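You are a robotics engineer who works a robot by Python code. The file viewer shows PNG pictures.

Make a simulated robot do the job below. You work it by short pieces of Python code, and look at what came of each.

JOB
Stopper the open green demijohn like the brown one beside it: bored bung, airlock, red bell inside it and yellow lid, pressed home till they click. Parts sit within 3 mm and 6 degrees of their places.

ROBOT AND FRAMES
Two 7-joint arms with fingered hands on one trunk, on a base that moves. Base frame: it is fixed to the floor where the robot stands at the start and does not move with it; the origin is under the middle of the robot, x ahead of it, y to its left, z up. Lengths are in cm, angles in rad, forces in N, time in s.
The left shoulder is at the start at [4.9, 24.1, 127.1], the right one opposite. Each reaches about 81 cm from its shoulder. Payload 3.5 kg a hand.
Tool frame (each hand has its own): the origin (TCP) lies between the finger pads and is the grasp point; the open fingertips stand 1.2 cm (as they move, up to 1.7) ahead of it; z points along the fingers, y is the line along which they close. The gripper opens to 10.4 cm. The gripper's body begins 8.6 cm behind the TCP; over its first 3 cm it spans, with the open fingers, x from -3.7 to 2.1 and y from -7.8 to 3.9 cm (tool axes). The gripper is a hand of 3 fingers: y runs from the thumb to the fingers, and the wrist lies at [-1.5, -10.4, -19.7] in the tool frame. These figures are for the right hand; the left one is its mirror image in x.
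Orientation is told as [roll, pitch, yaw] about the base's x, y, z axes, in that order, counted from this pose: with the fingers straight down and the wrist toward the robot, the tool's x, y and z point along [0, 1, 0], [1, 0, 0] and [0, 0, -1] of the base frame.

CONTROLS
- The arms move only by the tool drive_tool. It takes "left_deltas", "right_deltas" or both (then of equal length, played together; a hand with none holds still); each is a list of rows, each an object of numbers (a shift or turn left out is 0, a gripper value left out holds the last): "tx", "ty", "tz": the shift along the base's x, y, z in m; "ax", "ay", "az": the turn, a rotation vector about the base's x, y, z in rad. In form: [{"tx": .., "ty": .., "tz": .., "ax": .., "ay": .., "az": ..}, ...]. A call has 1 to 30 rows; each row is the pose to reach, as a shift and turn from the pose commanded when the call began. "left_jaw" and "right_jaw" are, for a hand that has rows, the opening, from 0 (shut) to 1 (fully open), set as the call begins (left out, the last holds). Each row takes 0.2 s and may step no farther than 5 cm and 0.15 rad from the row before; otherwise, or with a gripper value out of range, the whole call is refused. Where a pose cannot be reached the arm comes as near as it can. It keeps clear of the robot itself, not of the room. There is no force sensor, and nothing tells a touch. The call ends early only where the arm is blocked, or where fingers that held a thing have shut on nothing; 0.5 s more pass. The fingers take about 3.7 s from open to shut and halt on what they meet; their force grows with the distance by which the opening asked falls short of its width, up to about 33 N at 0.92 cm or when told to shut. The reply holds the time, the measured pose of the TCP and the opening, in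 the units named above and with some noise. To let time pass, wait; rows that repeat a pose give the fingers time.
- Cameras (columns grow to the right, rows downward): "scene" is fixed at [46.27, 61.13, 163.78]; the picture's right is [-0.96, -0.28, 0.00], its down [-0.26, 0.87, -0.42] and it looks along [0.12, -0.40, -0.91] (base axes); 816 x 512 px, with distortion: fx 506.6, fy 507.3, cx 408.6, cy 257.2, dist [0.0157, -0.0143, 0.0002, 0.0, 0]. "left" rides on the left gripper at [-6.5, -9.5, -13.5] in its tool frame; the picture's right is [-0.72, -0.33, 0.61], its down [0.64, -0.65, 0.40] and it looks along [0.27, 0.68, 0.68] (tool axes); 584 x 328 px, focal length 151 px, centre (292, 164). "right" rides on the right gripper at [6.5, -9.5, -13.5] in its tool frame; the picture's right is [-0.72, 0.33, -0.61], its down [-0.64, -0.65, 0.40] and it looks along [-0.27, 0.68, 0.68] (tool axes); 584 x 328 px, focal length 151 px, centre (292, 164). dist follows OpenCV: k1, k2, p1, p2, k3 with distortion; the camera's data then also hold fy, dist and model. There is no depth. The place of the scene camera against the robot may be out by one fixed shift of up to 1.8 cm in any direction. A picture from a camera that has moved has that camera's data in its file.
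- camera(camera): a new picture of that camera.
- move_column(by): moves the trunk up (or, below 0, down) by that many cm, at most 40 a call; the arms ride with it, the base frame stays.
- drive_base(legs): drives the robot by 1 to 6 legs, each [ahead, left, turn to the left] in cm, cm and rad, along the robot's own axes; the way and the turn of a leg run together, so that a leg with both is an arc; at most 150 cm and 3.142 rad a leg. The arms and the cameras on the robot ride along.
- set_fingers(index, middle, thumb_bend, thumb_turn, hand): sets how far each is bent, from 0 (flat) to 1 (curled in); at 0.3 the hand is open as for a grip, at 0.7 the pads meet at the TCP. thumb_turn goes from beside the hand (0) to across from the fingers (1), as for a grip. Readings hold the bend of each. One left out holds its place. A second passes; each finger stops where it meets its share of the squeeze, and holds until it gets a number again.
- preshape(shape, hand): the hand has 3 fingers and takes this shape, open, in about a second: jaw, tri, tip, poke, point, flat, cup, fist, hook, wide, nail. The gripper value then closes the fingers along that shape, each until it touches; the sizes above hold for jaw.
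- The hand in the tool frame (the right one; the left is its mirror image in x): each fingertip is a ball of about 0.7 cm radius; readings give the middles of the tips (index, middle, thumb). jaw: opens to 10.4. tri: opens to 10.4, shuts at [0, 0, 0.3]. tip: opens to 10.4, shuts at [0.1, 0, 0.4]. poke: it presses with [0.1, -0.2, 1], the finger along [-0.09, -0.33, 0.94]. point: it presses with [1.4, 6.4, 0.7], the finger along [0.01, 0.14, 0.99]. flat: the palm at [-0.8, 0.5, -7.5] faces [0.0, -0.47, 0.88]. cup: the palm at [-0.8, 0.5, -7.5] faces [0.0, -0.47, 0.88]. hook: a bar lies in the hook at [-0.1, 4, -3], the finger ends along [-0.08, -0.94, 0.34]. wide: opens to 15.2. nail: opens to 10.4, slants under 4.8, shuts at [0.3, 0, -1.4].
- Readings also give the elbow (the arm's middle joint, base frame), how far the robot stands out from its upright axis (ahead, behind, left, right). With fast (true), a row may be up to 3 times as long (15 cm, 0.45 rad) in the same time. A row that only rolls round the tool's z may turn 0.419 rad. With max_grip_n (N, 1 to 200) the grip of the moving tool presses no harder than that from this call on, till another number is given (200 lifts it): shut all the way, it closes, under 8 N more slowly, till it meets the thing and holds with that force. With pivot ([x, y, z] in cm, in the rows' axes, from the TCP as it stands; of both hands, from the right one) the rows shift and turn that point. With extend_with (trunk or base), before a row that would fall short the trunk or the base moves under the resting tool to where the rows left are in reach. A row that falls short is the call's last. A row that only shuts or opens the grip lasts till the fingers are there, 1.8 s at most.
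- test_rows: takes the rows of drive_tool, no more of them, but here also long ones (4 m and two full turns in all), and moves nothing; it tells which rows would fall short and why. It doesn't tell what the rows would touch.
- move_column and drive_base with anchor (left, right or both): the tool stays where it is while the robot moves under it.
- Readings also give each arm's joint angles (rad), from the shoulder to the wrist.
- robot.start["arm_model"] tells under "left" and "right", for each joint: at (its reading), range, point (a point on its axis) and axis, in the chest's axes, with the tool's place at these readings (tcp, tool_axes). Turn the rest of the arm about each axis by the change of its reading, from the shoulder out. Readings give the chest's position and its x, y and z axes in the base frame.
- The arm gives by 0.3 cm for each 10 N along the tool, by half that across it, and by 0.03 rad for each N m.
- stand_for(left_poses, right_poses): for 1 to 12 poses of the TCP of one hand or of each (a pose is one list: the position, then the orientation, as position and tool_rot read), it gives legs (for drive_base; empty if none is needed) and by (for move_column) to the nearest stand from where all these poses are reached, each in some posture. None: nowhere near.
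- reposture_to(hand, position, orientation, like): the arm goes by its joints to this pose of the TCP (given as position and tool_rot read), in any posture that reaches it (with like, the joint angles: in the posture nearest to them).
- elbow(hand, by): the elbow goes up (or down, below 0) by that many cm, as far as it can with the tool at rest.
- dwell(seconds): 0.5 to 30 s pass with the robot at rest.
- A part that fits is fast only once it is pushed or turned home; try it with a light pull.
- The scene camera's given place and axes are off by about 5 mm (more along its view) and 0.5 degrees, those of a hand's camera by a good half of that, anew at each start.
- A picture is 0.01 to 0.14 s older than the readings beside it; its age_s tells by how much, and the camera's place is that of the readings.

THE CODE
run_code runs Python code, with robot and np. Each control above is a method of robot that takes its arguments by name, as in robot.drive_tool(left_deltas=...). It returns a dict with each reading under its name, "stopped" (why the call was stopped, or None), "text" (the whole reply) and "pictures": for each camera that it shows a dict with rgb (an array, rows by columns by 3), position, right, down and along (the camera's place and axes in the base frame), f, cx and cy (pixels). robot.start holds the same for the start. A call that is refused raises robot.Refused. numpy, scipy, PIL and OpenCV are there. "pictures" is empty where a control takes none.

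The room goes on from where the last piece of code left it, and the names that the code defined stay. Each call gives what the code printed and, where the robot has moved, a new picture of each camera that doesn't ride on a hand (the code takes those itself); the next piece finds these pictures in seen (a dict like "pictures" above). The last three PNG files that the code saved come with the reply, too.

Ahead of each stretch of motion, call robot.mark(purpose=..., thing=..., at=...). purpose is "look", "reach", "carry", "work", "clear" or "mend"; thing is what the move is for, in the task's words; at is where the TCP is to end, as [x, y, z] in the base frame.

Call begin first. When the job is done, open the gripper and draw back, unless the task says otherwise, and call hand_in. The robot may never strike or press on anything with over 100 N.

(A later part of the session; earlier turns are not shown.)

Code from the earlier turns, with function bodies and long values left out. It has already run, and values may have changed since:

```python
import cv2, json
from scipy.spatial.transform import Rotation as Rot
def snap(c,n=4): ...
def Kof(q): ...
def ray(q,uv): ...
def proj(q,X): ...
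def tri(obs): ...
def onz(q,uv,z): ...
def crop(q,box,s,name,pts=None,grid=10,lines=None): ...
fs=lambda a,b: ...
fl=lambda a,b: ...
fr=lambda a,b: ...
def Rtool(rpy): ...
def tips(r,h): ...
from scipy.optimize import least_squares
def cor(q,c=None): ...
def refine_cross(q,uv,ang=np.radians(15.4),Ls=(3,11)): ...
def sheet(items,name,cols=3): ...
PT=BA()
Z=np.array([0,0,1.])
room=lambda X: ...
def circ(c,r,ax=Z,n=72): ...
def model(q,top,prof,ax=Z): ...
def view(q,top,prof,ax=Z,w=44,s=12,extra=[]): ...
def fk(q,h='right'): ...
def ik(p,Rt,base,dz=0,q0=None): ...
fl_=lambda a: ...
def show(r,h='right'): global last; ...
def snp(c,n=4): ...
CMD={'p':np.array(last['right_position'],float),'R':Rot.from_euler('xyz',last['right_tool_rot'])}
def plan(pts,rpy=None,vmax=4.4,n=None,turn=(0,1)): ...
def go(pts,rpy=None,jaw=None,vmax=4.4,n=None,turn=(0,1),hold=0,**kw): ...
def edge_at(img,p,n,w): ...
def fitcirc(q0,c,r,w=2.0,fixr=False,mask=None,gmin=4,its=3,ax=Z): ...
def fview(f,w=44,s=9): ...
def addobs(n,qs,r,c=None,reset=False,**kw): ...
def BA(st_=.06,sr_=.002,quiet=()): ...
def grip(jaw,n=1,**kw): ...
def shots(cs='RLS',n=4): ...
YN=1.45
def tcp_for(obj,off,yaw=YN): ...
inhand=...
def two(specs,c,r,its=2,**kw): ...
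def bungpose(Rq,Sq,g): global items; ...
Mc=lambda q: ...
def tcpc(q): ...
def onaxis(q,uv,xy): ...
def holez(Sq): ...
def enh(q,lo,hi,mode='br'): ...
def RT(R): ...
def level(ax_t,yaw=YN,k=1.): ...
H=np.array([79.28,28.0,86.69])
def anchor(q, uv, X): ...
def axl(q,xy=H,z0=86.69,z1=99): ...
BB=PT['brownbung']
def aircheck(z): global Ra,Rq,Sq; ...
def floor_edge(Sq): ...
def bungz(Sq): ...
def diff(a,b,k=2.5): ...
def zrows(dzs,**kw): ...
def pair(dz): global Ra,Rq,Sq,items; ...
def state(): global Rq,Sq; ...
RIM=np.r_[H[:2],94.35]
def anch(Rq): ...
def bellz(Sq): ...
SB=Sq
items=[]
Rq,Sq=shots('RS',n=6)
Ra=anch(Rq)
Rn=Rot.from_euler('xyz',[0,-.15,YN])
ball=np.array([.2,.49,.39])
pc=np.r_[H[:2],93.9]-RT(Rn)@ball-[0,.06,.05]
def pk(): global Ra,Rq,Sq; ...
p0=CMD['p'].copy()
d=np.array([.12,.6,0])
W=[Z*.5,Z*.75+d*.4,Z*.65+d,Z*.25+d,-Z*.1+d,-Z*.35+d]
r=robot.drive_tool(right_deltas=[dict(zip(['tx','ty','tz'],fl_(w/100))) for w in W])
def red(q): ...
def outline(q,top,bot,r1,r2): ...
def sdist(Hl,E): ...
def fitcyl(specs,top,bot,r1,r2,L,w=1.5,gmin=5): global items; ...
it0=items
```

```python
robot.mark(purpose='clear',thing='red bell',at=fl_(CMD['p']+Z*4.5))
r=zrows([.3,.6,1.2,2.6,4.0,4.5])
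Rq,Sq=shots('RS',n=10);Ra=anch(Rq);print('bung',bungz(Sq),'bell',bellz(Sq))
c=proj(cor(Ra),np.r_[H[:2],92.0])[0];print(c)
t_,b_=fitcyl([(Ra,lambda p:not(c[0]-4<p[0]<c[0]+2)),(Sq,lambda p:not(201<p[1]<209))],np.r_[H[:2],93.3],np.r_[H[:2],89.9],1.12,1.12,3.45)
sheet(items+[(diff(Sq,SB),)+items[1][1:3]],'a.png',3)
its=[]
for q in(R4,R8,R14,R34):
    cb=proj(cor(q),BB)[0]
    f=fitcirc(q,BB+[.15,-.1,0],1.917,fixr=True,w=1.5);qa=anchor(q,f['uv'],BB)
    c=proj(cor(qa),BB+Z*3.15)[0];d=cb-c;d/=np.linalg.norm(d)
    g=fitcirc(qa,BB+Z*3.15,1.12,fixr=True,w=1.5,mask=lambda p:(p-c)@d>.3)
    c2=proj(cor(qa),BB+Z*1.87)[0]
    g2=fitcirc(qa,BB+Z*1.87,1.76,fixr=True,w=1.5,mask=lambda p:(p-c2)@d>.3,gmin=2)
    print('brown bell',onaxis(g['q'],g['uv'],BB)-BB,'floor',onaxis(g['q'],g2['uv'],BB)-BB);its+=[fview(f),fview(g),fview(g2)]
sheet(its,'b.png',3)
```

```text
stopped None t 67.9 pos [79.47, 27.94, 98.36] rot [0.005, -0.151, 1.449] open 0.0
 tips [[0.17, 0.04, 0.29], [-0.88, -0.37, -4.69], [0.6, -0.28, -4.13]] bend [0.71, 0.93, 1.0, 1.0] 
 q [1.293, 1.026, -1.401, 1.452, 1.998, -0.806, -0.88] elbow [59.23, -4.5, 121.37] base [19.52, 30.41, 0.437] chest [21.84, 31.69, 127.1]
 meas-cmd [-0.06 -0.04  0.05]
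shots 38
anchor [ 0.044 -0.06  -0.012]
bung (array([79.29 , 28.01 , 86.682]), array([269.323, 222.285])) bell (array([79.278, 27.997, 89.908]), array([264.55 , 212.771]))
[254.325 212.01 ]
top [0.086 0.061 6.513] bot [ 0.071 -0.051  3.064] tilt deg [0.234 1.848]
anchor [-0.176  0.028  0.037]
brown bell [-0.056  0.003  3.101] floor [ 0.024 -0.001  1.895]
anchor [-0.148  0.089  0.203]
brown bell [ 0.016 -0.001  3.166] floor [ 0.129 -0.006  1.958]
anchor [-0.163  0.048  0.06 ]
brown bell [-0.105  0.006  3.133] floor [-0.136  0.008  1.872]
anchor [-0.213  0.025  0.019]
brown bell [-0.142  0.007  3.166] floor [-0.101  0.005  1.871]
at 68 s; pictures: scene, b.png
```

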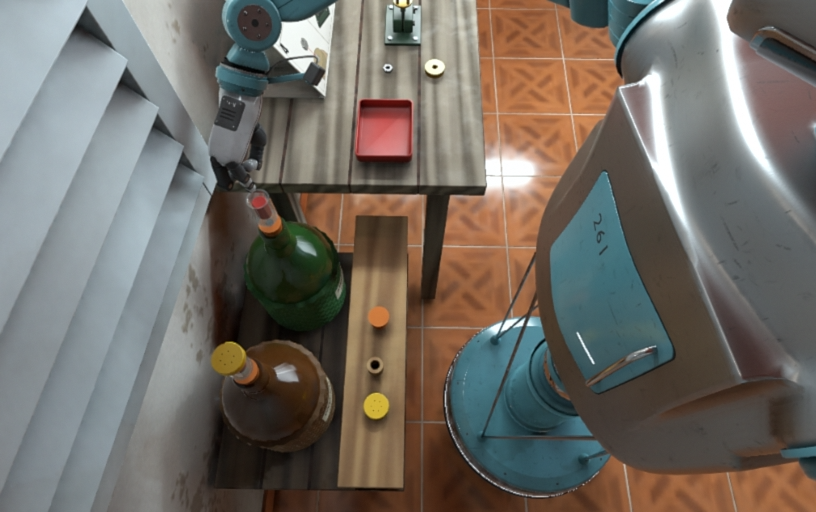

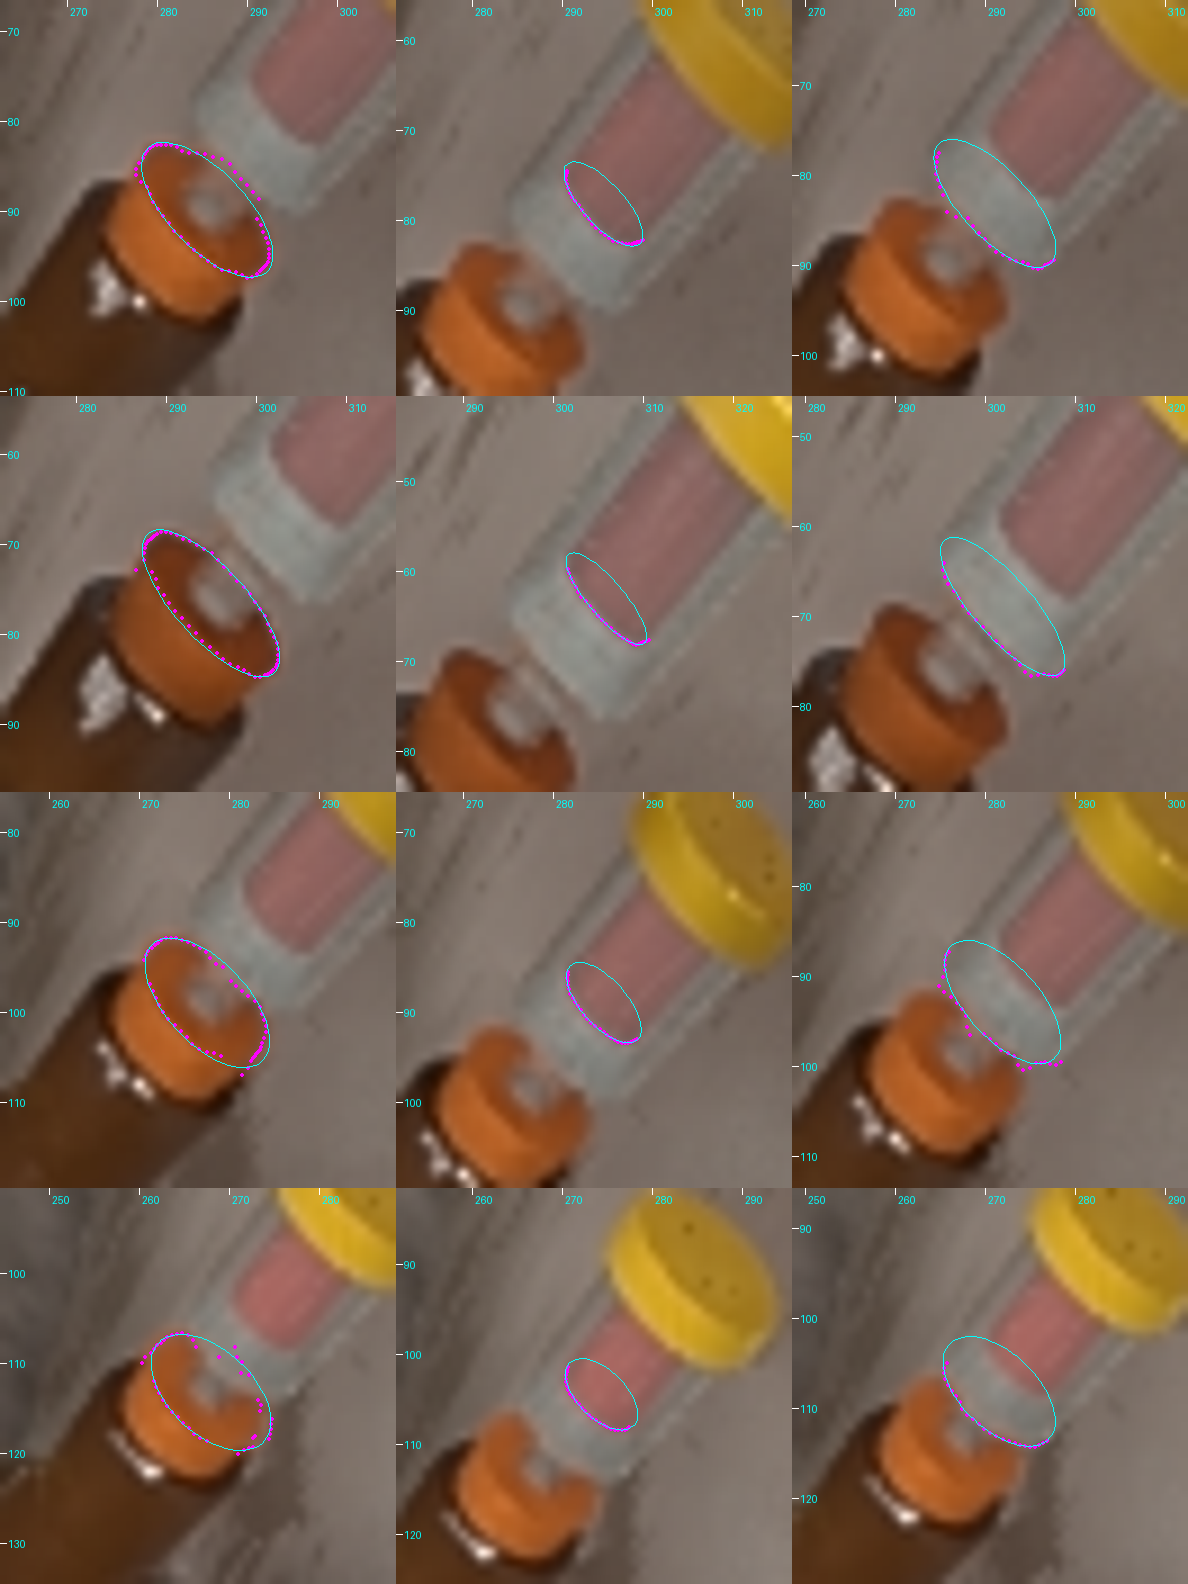

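```python
SB2=Sq
LD=PT['lid'].copy();YL=.95
Rl=Rot.from_euler('xyz',[0,-.015,YL])
hov=LD+Z*6-RT(Rl)@np.array([-.2,-.05,0])-[0,.08,0]
path=[CMD['p']+[-8,0,1.5],hov+Z*14+[2,-3,0],hov]
rows,X,_=plan(path,Rl,turn=(.2,.85));print(X.round(1))
t=robot.test_rows(right_deltas=plan(path[:-1]+[hov-Z*6],Rl,turn=(.2,.75))[0]);print(t['text'])
if 'every row' in t['text']:
    robot.mark(purpose='reach',thing='yellow lid',at=fl_(hov-Z*6))
    r=go(path,Rl,turn=(.2,.85))
    r=robot.preshape(shape='jaw',hand='right');show(r)
    r=go([hov-Z*4.6],jaw=5.8,n=9)
    Rq,Lq,Sq=shots(n=6);print('tcp',tcpc(Rq)[0]-CMD['p']);print('bung',bungz(Sq),'bell',bellz(Sq))
    pl=[(0,2.15),(1.1,2.17)];T=tips(last,'right');print(T)
    v=[view(cor(q),LD,pl,w=90,s=9) for q in(Rq,Lq)]
    for i in v:i[3]['pts']=proj(i[0],T)
    sheet(v,'a.png')
```

```text
[[78.8 28.  98.4]
 [76.6 28.3 98.7]
 [73.  29.6 98.7]
 [69.5 31.8 98.1]
 [66.5 34.5 97.2]
 [63.8 37.5 96. ]
 [61.3 40.6 94.5]
 [59.1 43.3 92.2]
 [57.3 45.7 89.2]
 [55.8 47.6 85.8]
 [54.9 48.8 82.6]
 [54.4 49.5 80.3]
 [54.2 49.9 78.8]
 [54.1 50.  78.3]]
every row is in reach
right fingertips at the last pose, as now bent (base frame): [[54.0, 50.1, 72.1], [54.6, 49.0, 77.1], [53.4, 49.9, 76.5]]
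stopped None t 71.0 pos [54.13, 49.98, 78.39] rot [0.004, -0.013, 0.948] open 0.0
 tips [[0.18, 0.03, 0.29], [-0.88, -0.37, -4.69], [0.6, -0.28, -4.13]] bend [0.71, 0.93, 1.0, 1.0] 
 q [0.848, 0.286, -1.609, 1.609, 0.171, -1.011, 1.143] elbow [54.74, 13.92, 105.63] base [19.52, 30.41, 0.437] chest [21.88, 31.7, 127.04]
 rows 14 meas-cmd [0.01 0.01 0.06] [ 0.001  0.004 -0.002]
stopped None t 71.9 pos [54.12, 49.98, 78.44] rot [0.004, -0.015, 0.948] open 9.78
 tips [[0.43, 5.54, 0.36], [-1.14, 5.41, 0.6], [0.09, -5.64, 0.31]] bend [0.32, 0.33, 0.33, 0.98] 
 q [0.848, 0.288, -1.607, 1.611, 0.171, -1.011, 1.145] elbow [54.62, 14.16, 105.57] base [19.52, 30.41, 0.437] chest [21.87, 31.69, 127.04]
stopped None t 74.3 pos [54.09, 49.88, 73.87] rot [0.004, -0.015, 0.948] open 5.81
 tips [[0.54, 3.56, 0.37], [-1.08, 3.7, 0.35], [-0.09, -3.66, 0.26]] bend [0.48, 0.48, 0.48, 1.0] 
 q [0.794, 0.241, -1.637, 1.438, 0.101, -0.881, 1.18] elbow [53.07, 14.82, 104.27] base [19.52, 30.41, 0.437] chest [21.87, 31.69, 127.04]
 rows 9 meas-cmd [-0.03 -0.09  0.14] [ 0.002  0.003 -0.002]
shots 39
tcp [-0.101  0.282  0.073]
bung (array([79.289, 28.009, 86.682]), array([269.328, 222.281])) bell (array([79.278, 27.998, 89.909]), array([264.544, 212.771]))
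[[55.73  53.092 73.556]
 [57.127 52.26  73.571]
 [52.03  46.859 73.555]]
at 74 s; pictures: scene, a.png
```

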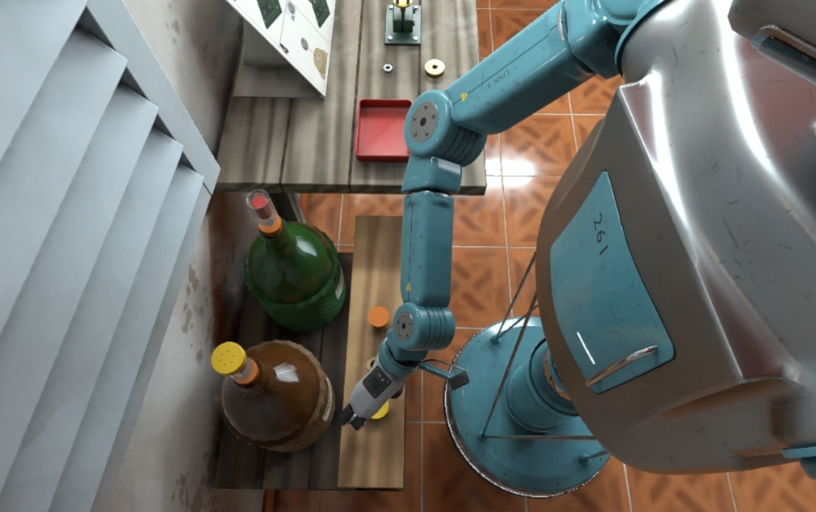

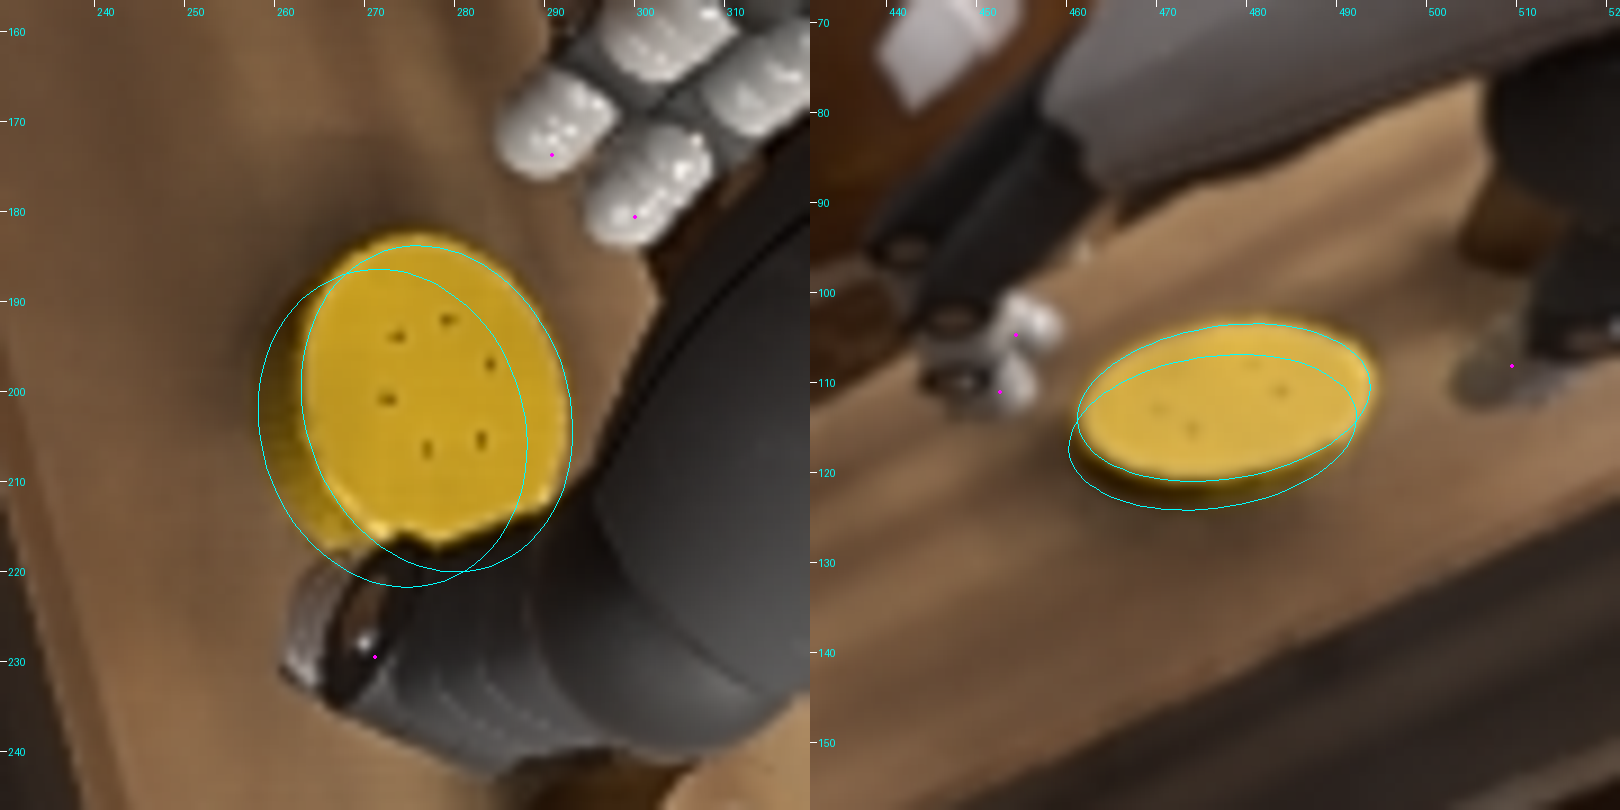

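```python
r=go([np.r_[CMD['p'][:2],72.3]],n=3)
r=grip(0,max_grip_n=10)
Rq,Lq,Sq=shots(n=6);print('tcp',tcpc(Rq)[0]-CMD['p'])
T=tips(last,'right');print(T)
v=[view(cor(q),LD,pl,w=80,s=10) for q in(Rq,Lq)]
for i in v:i[3]['pts']=proj(i[0],T)
sheet(v,'a.png')
```

```text
stopped None t 75.3 pos [54.09, 49.74, 72.4] rot [0.004, -0.015, 0.948] open 5.81
 tips [[0.54, 3.56, 0.37], [-1.08, 3.7, 0.35], [-0.09, -3.66, 0.26]] bend [0.48, 0.48, 0.48, 1.0] 
 q [0.77, 0.225, -1.637, 1.381, 0.077, -0.84, 1.185] elbow [52.27, 14.97, 103.79] base [19.52, 30.41, 0.437] chest [21.88, 31.69, 127.04]
 rows 3 meas-cmd [-0.03 -0.23  0.1 ] [ 0.002  0.003 -0.002]
stopped None t 77.0 pos [54.1, 49.74, 72.42] rot [0.004, -0.015, 0.948] open 3.63
 tips [[0.67, 2.4, 0.43], [-1.02, 2.49, 0.36], [-0.02, -2.72, 0.31]] bend [0.57, 0.57, 0.55, 1.0] 
 q [0.77, 0.225, -1.637, 1.382, 0.077, -0.841, 1.185] elbow [52.27, 14.97, 103.79] base [19.52, 30.41, 0.437] chest [21.87, 31.69, 127.04]
 meas-cmd [-0.02 -0.23  0.12]
shots 40
tcp [-0.108  0.107  0.074]
[[54.958 52.086 72.029]
 [56.383 51.173 72.093]
 [52.532 47.524 72.069]]
at 77 s; pictures: scene, a.png
```

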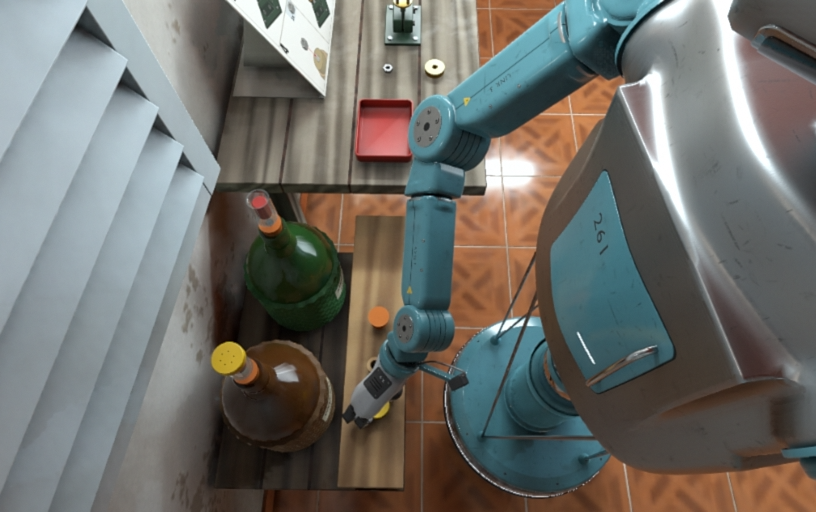

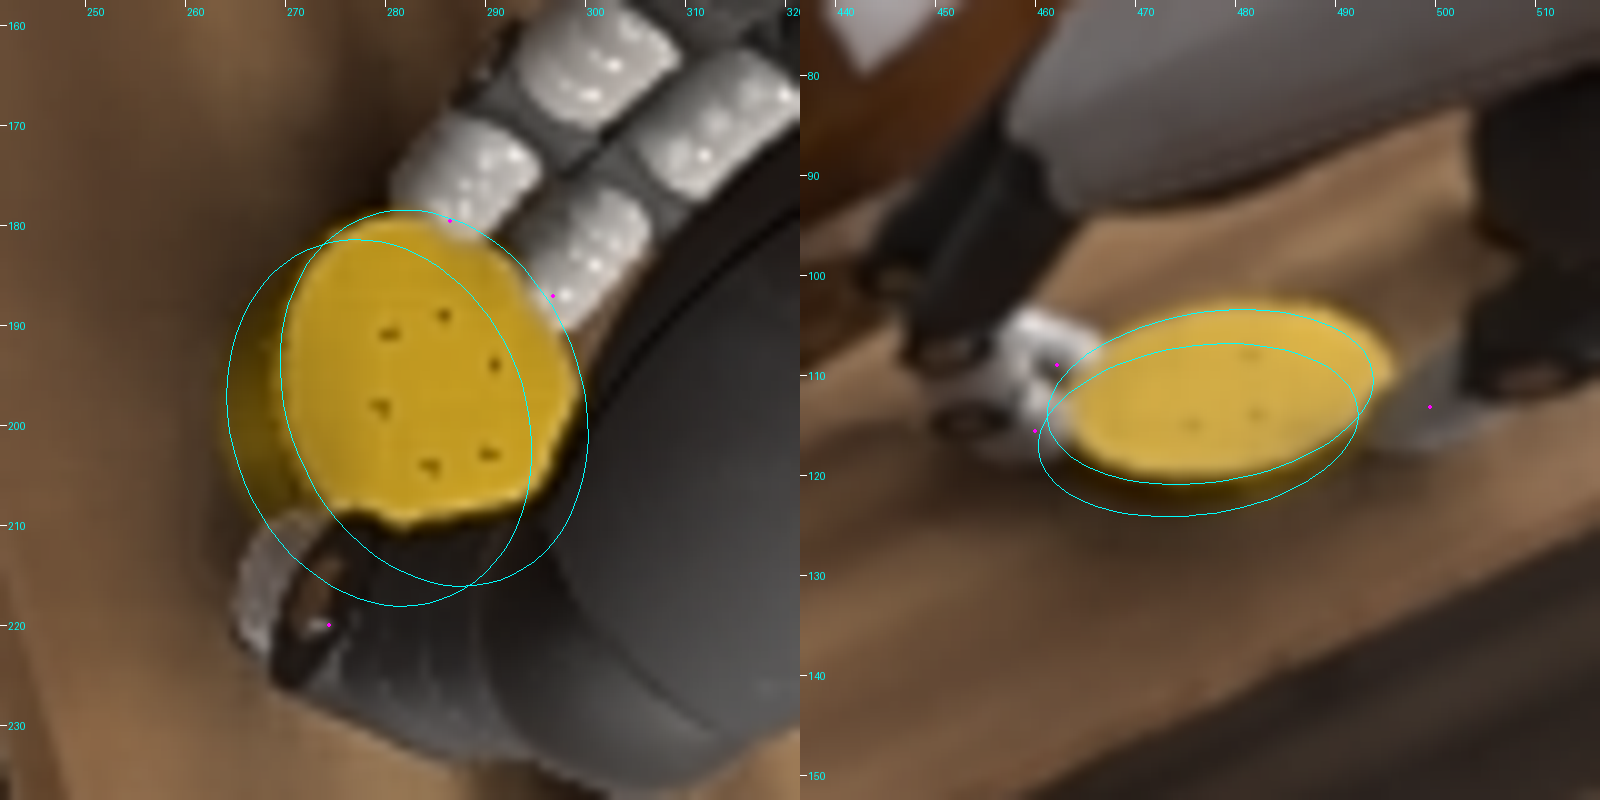

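```python
lid_t=np.array([-.15,-.15,.06])
Rn=Rot.from_euler('xyz',[0.003,-.016,YN])
hov=RIM+Z*(1.1+1.2)-RT(Rn)@lid_t-[0,.1,.07]
robot.mark(purpose='carry',thing='yellow lid',at=fl_(hov-Z*2.1))
r=zrows([.4,1.1,1.9])
q=snp('right',1);box=(slice(185,205),slice(272,292))
dd=np.abs(q['rgb'][box].astype(float)-R40['rgb'][box]).mean()
f0=fitcirc(R40,inhand(lid_t,R40['r']),2.1,fixr=True,mask=lambda p:p[0]<281 and p[1]<206);f1=fitcirc(q,inhand(lid_t),2.1,fixr=True,mask=lambda p:p[0]<281 and p[1]<206);print(dd,f0['uv'],f1['uv'])
if np.linalg.norm(f0['uv']-f1['uv'])<1.5 and r['right_opening']>3.2:
    path=[CMD['p']+Z*16,[66,33,100.5],hov+Z*3.5,hov]
    rows,X,_=plan(path,Rn,turn=(.1,.7));print(X.round(1))
    t=robot.test_rows(right_deltas=rows);print(t['text'])
    if 'every row' in t['text']:
        r=go(path,Rn,turn=(.1,.7))
        Rq,Sq=shots('RS',n=10);print('tcp',tcpc(Rq)[0]-CMD['p']);Ra=anch(Rq)
        B=inhand(lid_t)
        v=[view(cor(q),B,pl,w=w,s=800/w,extra=model(cor(q),RIM,[(0,1.8),(7.66,1.917)])) for q,w in((Ra,80),(Sq,64))]
        sheet(v+[i[:3] for i in v],'a.png',2)
else: crop(q,(240,160,320,240),10,'a.png')
```

```text
stopped None t 78.1 pos [54.14, 49.76, 74.27] rot [0.004, -0.015, 0.948] open 3.66
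 tips [[0.67, 2.4, 0.43], [-1.06, 2.35, 0.45], [-0.03, -2.83, 0.31]] bend [0.57, 0.57, 0.55, 1.0] 
 q [0.791, 0.251, -1.625, 1.464, 0.105, -0.899, 1.168] elbow [53.13, 14.66, 104.22] base [19.52, 30.41, 0.437] chest [21.87, 31.69, 127.04]
 meas-cmd [ 0.02 -0.21  0.07]
12.769166666666667 [285.732 196.522] [285.485 197.023]
[[ 54.1  50.   74.9]
 [ 54.2  49.9  76.9]
 [ 54.4  49.6  80.2]
 [ 54.9  48.9  84.4]
 [ 55.9  47.5  88.3]
 [ 57.3  45.4  91.8]
 [ 59.2  42.7  94.5]
 [ 61.4  39.6  96.4]
 [ 64.   36.6  98.1]
 [ 66.9  33.9  99.5]
 [ 70.4  31.5 100.2]
 [ 74.1  30.  100.2]
 [ 77.   28.9  99.6]
 [ 78.7  28.3  98.3]
 [ 79.1  28.1  97.1]
 [ 79.1  28.1  96.6]]
every row is in reach
right fingertips at the last pose, as now bent (base frame): [[78.8, 30.4, 96.3], [80.5, 30.2, 96.3], [78.8, 25.2, 96.3]]
stopped None t 81.7 pos [79.02, 27.99, 96.71] rot [0.002, -0.014, 1.446] open 3.56
 tips [[0.67, 2.4, 0.43], [-1.06, 2.35, 0.45], [-0.03, -2.83, 0.31]] bend [0.57, 0.57, 0.55, 1.0] 
 q [1.339, 0.969, -1.463, 1.438, 1.85, -0.862, -0.737] elbow [59.97, -2.81, 121.56] base [19.52, 30.41, 0.437] chest [21.87, 31.69, 127.06]
 rows 16 meas-cmd [-0.13 -0.08  0.07] [-0.002 -0.001 -0.004]
shots 41
tcp [-0.104  0.018 -0.18 ]
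anchor [0.112 0.102 0.072]
at 82 s; pictures: scene, a.png
```

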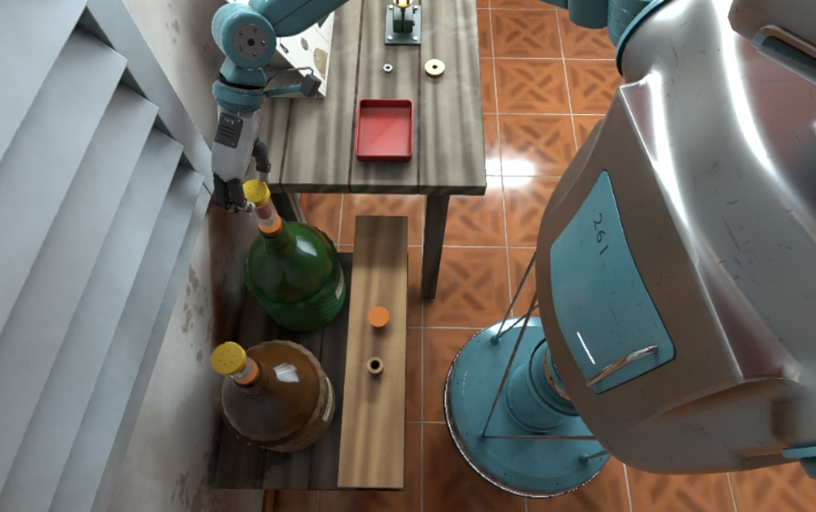

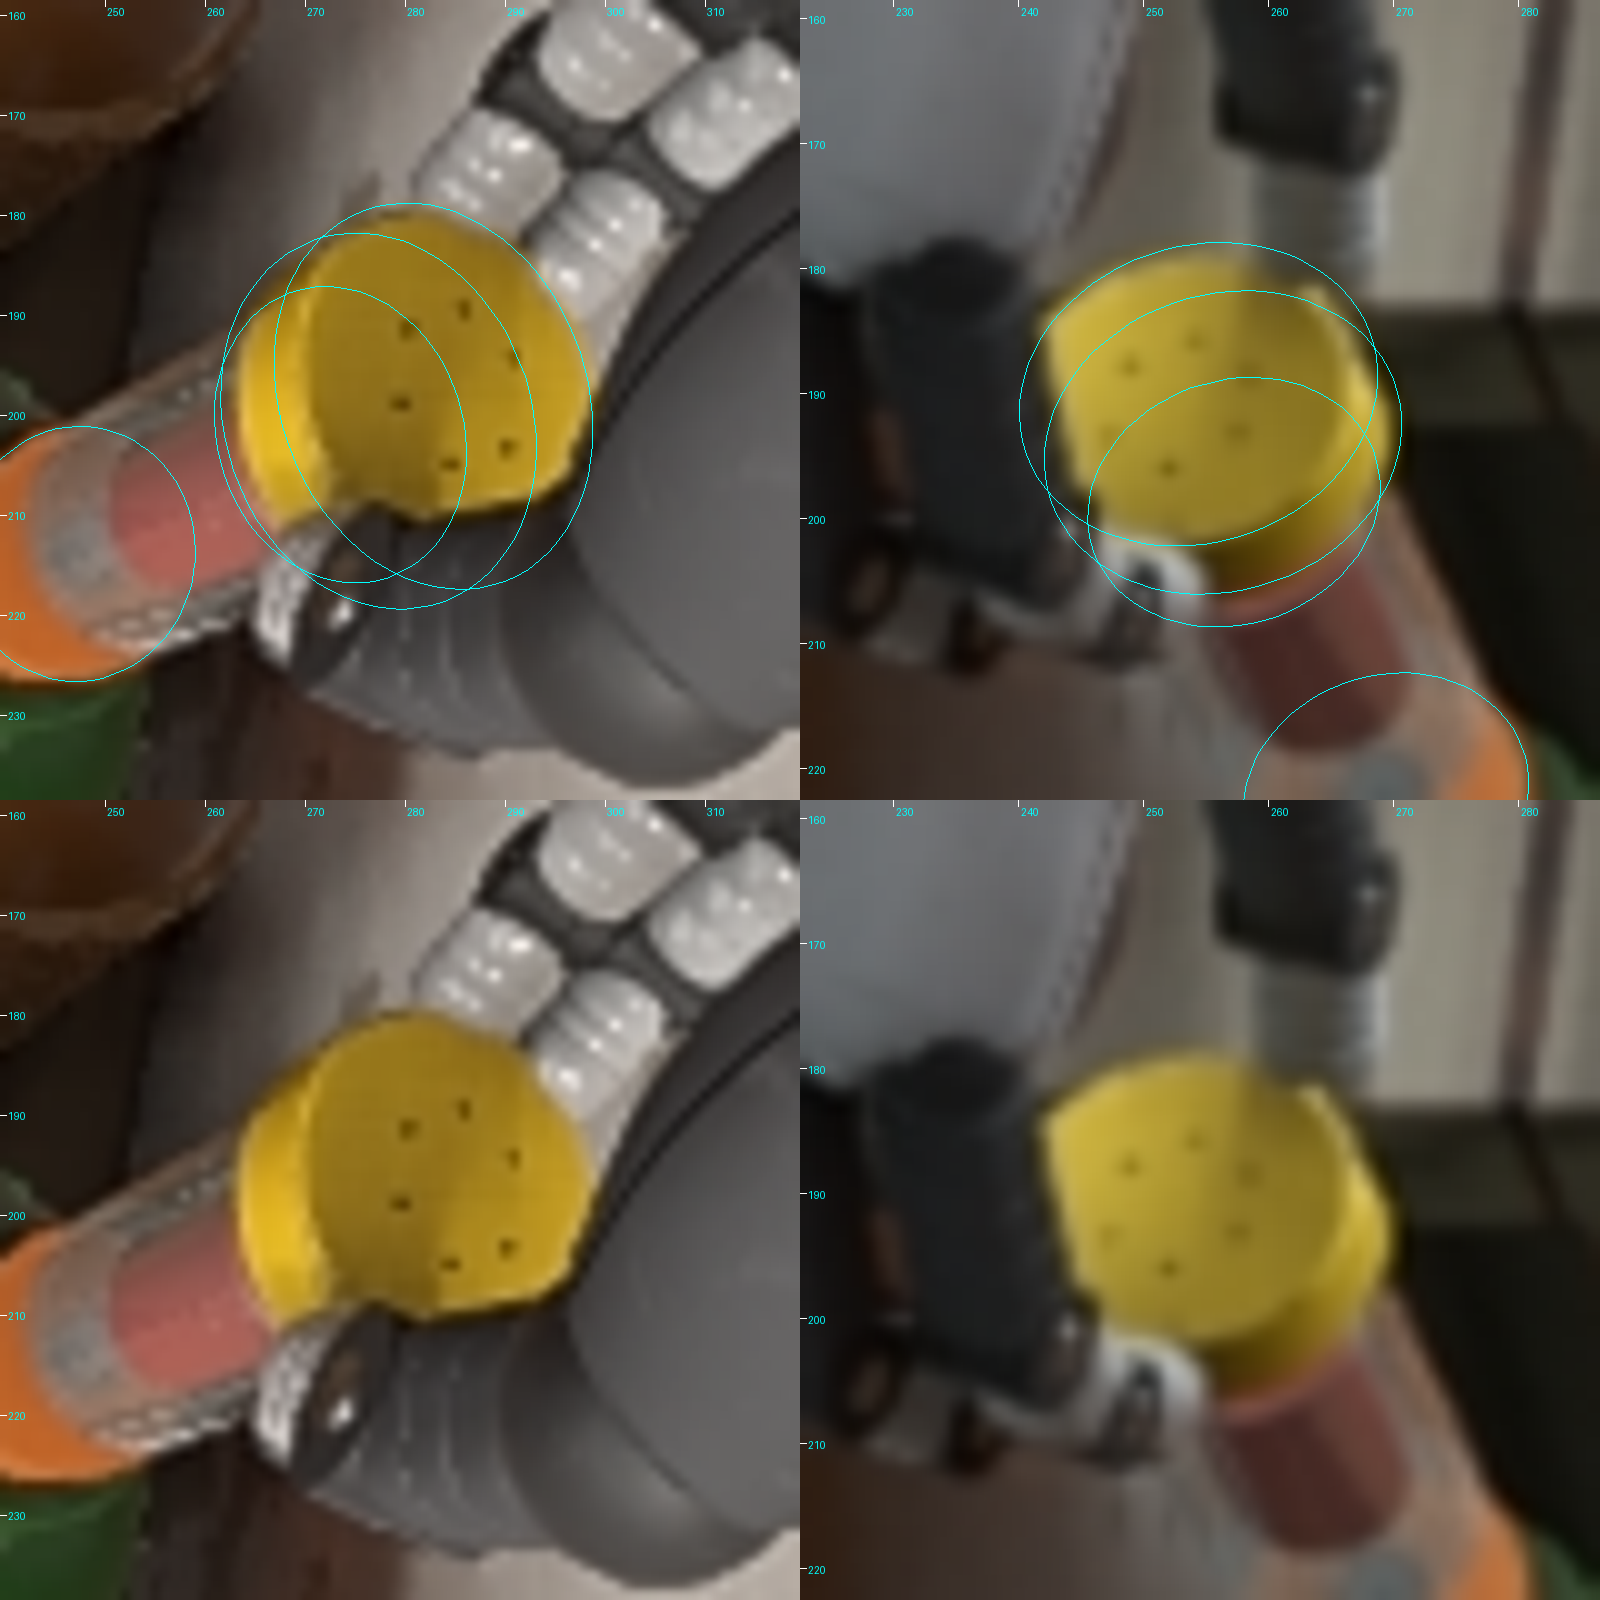

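```python
lt,e=tri([(cor(Ra),(285.2,196.9)),(cor(Sq),(253.1,190.7))]);print('lid top',lt-H,e)
t_,b_=fitcyl([(Ra,lambda p:p[1]<208 and p[0]<281 or (p[0]>296 and p[1]<197)),(Sq,lambda p:(p[1]<184 and p[0]<257) or (p[0]>256 and p[1]>184))],lt-Z*.1,lt-Z*1.1,2.13,2.13,1.0);it0=items
items=[]
Rb=anch(R38);c=proj(cor(Rb),RIM)[0]
rim,e=two([(Rb,lambda p:p[0]>c[0]-1),(S39,lambda p:p[1]<196 and p[0]>250)],RIM,1.8,w=1.25);print('rim',rim-H,e)
Rb=anch(R35);c=proj(cor(Rb),RIM)[0]
rim,e=two([(Rb,lambda p:p[0]>c[0]-3 and not(191<p[1]<207)),(S39,lambda p:p[1]<196 and p[0]>250)],RIM,1.8,w=1.25);print('rim',rim-H,e)
sheet(it0,'a.png');sheet([(i[0],i[1],14,i[3]) for i in items],'b.png',2);print(CMD['p'])
```

```text
lid top [ 0.046 -0.027  9.888] [array([-0., -0.]), array([-0., -0.])]
top [ 0.012 -0.048  9.788] bot [ 0.039 -0.074  8.789] tilt deg [-1.563  1.53 ]
anchor [ 0.044 -0.06  -0.012]
rim [ 0.007 -0.029  7.727] [array([-0., -0.]), array([-0., -0.])]
anchor [0.032 0.036 0.022]
rim [-0.001 -0.034  7.712] [array([0.1, 0. ]), array([0.1, 0. ])]
[79.149 28.066 96.643]
at 82 s; pictures: a.png, b.png
```

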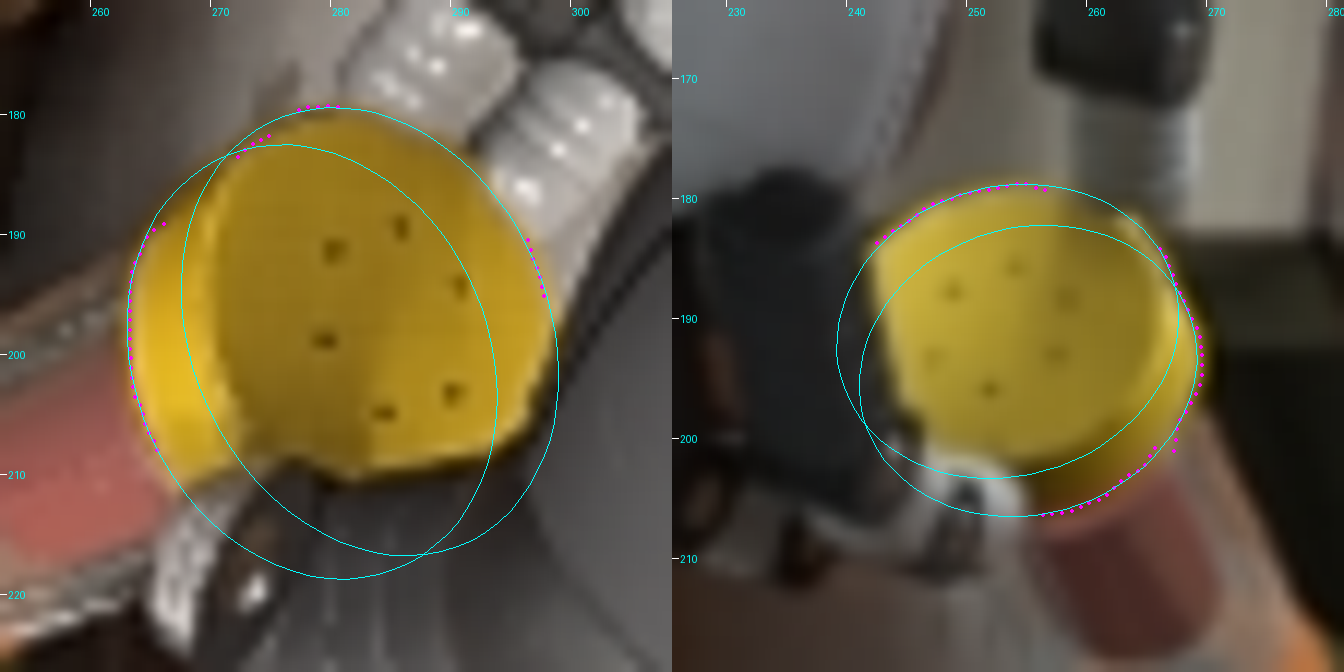

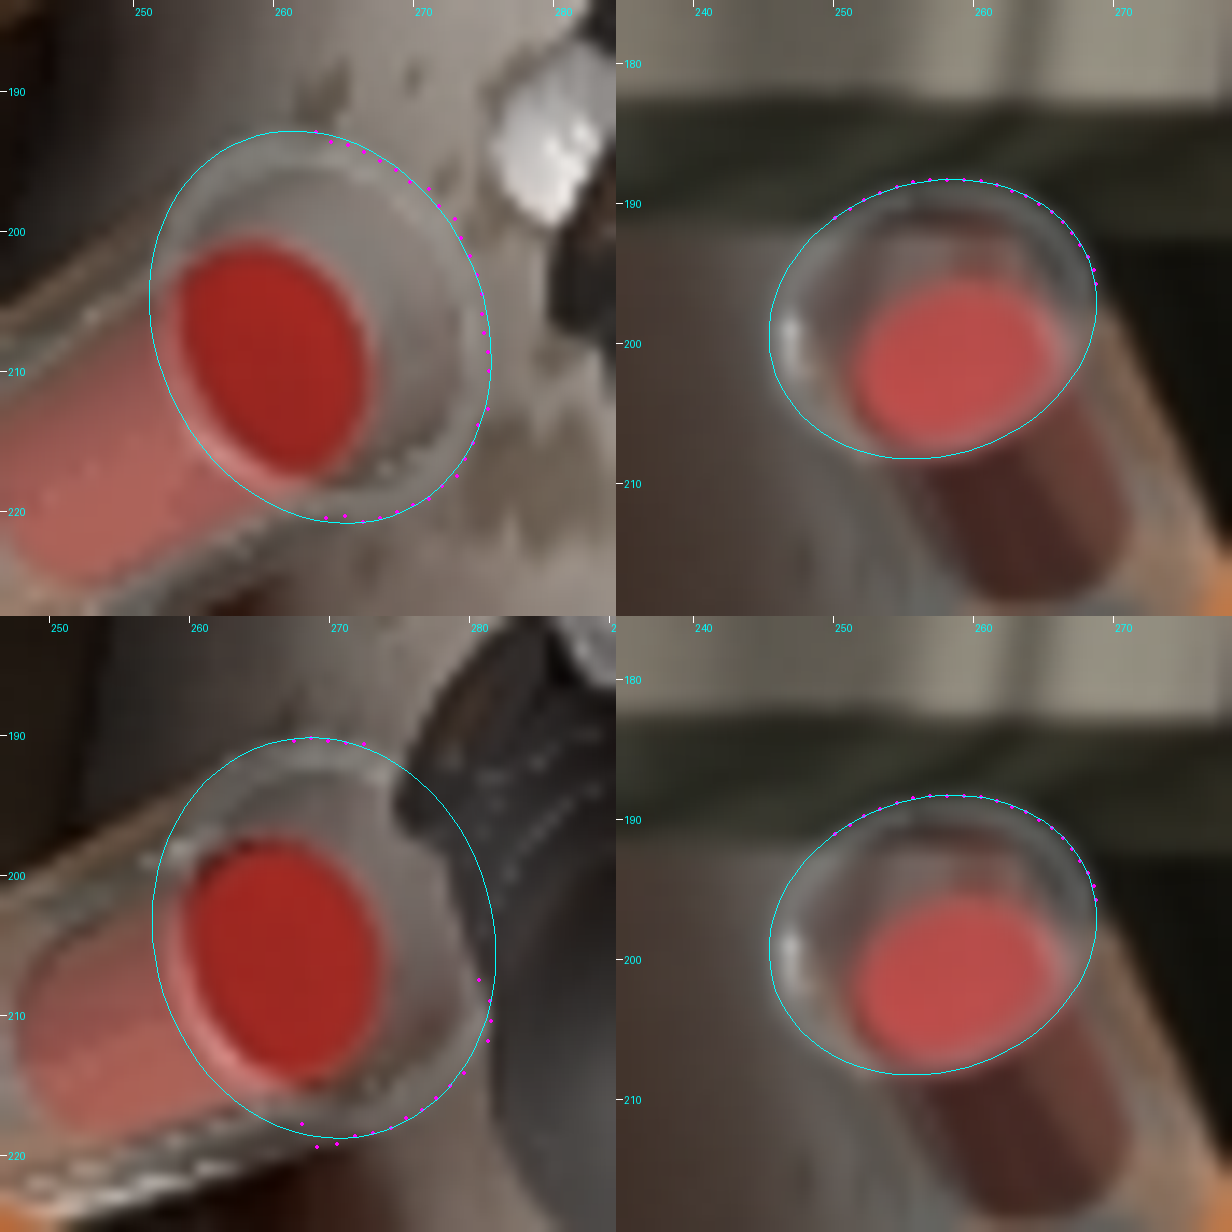

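```python
r=go([CMD['p']+[-.03,.015,-1.6]],n=4)
def lidz(Sq,z):
    c=proj(cor(Sq),H+Z*(z-1.1))[0]
    f=fitcirc(Sq,H+Z*(z-1.1),2.15,fixr=True,mask=lambda p:p[0]>c[0]+1.5 and p[1]>c[1]-3,w=1.5)
    c=proj(cor(Sq),H+Z*(z-.1))[0]
    g=fitcirc(Sq,H+Z*(z-.1),2.12,fixr=True,mask=lambda p:c[0]-10<p[0]<c[0]+4 and p[1]<c[1]-6,w=1.5)
    return onaxis(f['q'],f['uv'],H)-H,onaxis(g['q'],g['uv'],H)-H
print(lidz(S41,9.89))
def lidcheck(z):
    global Rq,Sq,Ra
    Rq,Sq=shots('RS',n=10);print('tcp',tcpc(Rq)[0]-CMD['p'],CMD['p']);Ra=anch(Rq)
    print('lid',*lidz(Sq,z),'bung',*bungz(Sq),'\nfloor',*floor_edge(Sq),'bell',*bellz(Sq))
    v=[view(cor(q),H+Z*z,[(0,.01),(.1,2.12),(1.1,2.15),(z,1.917)],w=w,s=700/w) for q,w in((Ra,70),(Sq,58))]
    sheet(v+[i[:3] for i in v],'a.png',2)
lidcheck(8.29)
```

```text
stopped None t 82.8 pos [79.15, 28.0, 95.09] rot [0.002, -0.014, 1.446] open 3.63
 tips [[0.67, 2.4, 0.43], [-1.06, 2.35, 0.45], [-0.03, -2.83, 0.31]] bend [0.57, 0.57, 0.55, 1.0] 
 q [1.307, 0.953, -1.463, 1.415, 1.848, -0.838, -0.757] elbow [60.42, -2.21, 120.66] base [19.52, 30.41, 0.437] chest [21.87, 31.68, 127.06]
 rows 4 meas-cmd [ 0.03 -0.08  0.05] [-0.002 -0.001 -0.004]
(array([-0.033, -0.033,  8.825]), array([0.037, 0.038, 9.943]))
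shots 42
tcp [-0.061  0.077 -0.039] [79.119 28.081 95.043]
anchor [0.009 0.043 0.019]
lid [0.022 0.022 7.149] [0.012 0.012 8.354] bung [79.295 28.016 86.674] [269.29 222.33] 
floor [79.28  28.    88.653] [266.463 216.547] bell [79.278 27.998 89.893] [264.572 212.818]
at 83 s; pictures: scene, a.png
```

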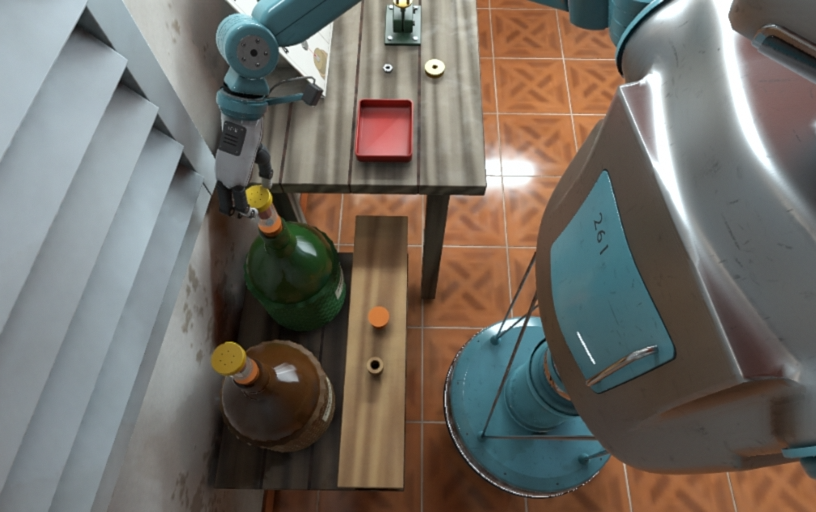

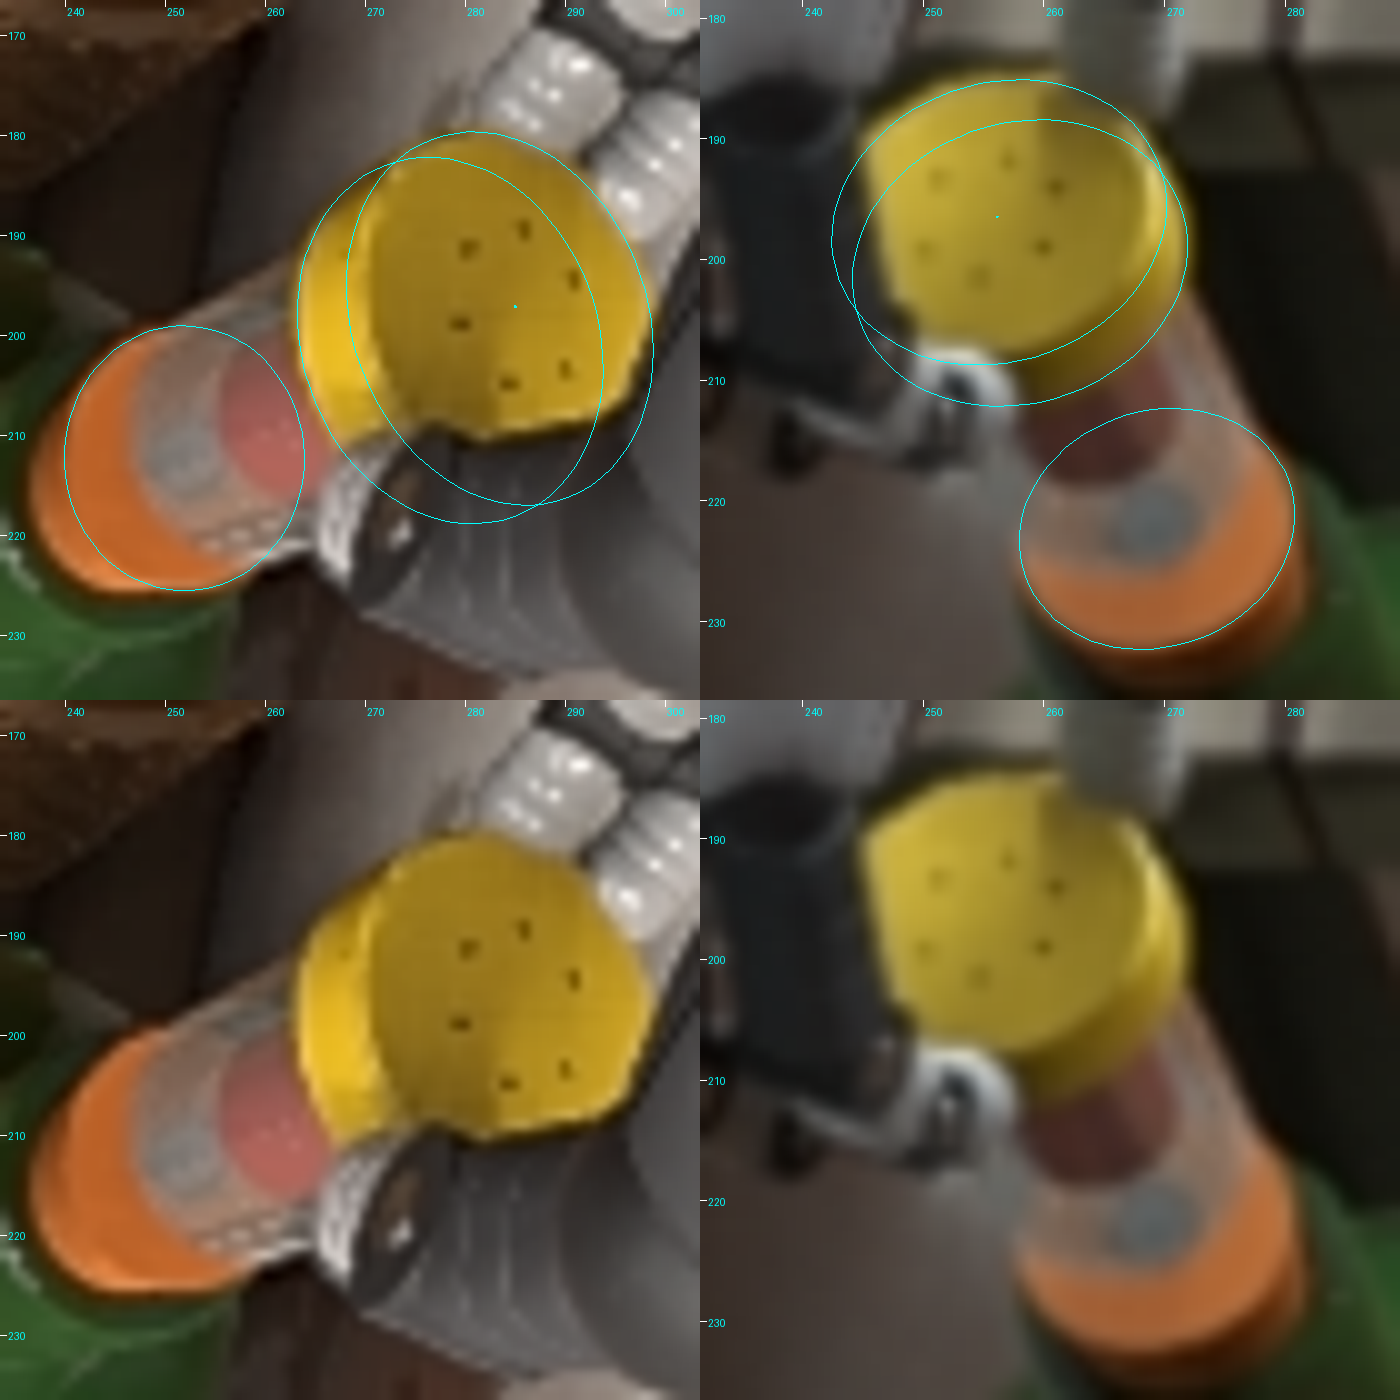

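```python
robot.mark(purpose='work',thing='yellow lid',at=fl_(CMD['p']-Z*.4))
r=zrows([-.2,-.45,-.7,-.9,-1.0])
lidcheck(7.92)
```

```text
stopped None t 84.0 pos [79.09, 28.29, 94.66] rot [0.0, -0.019, 1.444] open 3.49
 tips [[0.64, 2.33, 0.32], [-1.16, 2.4, 0.25], [0.09, -2.73, 0.25]] bend [0.58, 0.58, 0.55, 1.0] 
 q [1.293, 0.948, -1.457, 1.403, 1.848, -0.829, -0.768] elbow [60.26, -2.26, 120.38] base [19.51, 30.4, 0.437] chest [21.61, 31.84, 127.19]
 meas-cmd [-0.03  0.21  0.62]
shots 43
tcp [0.163 0.206 0.623] [79.119 28.081 94.043]
anchor [-0.158 -0.01  -0.059]
lid [0.052 0.053 6.859] [0.016 0.016 8.171] bung [79.295 28.015 86.674] [269.292 222.328] 
floor [79.289 28.009 88.645] [266.408 216.601] bell [79.278 27.998 89.888] [264.581 212.833]
at 84 s; pictures: scene, a.png
```

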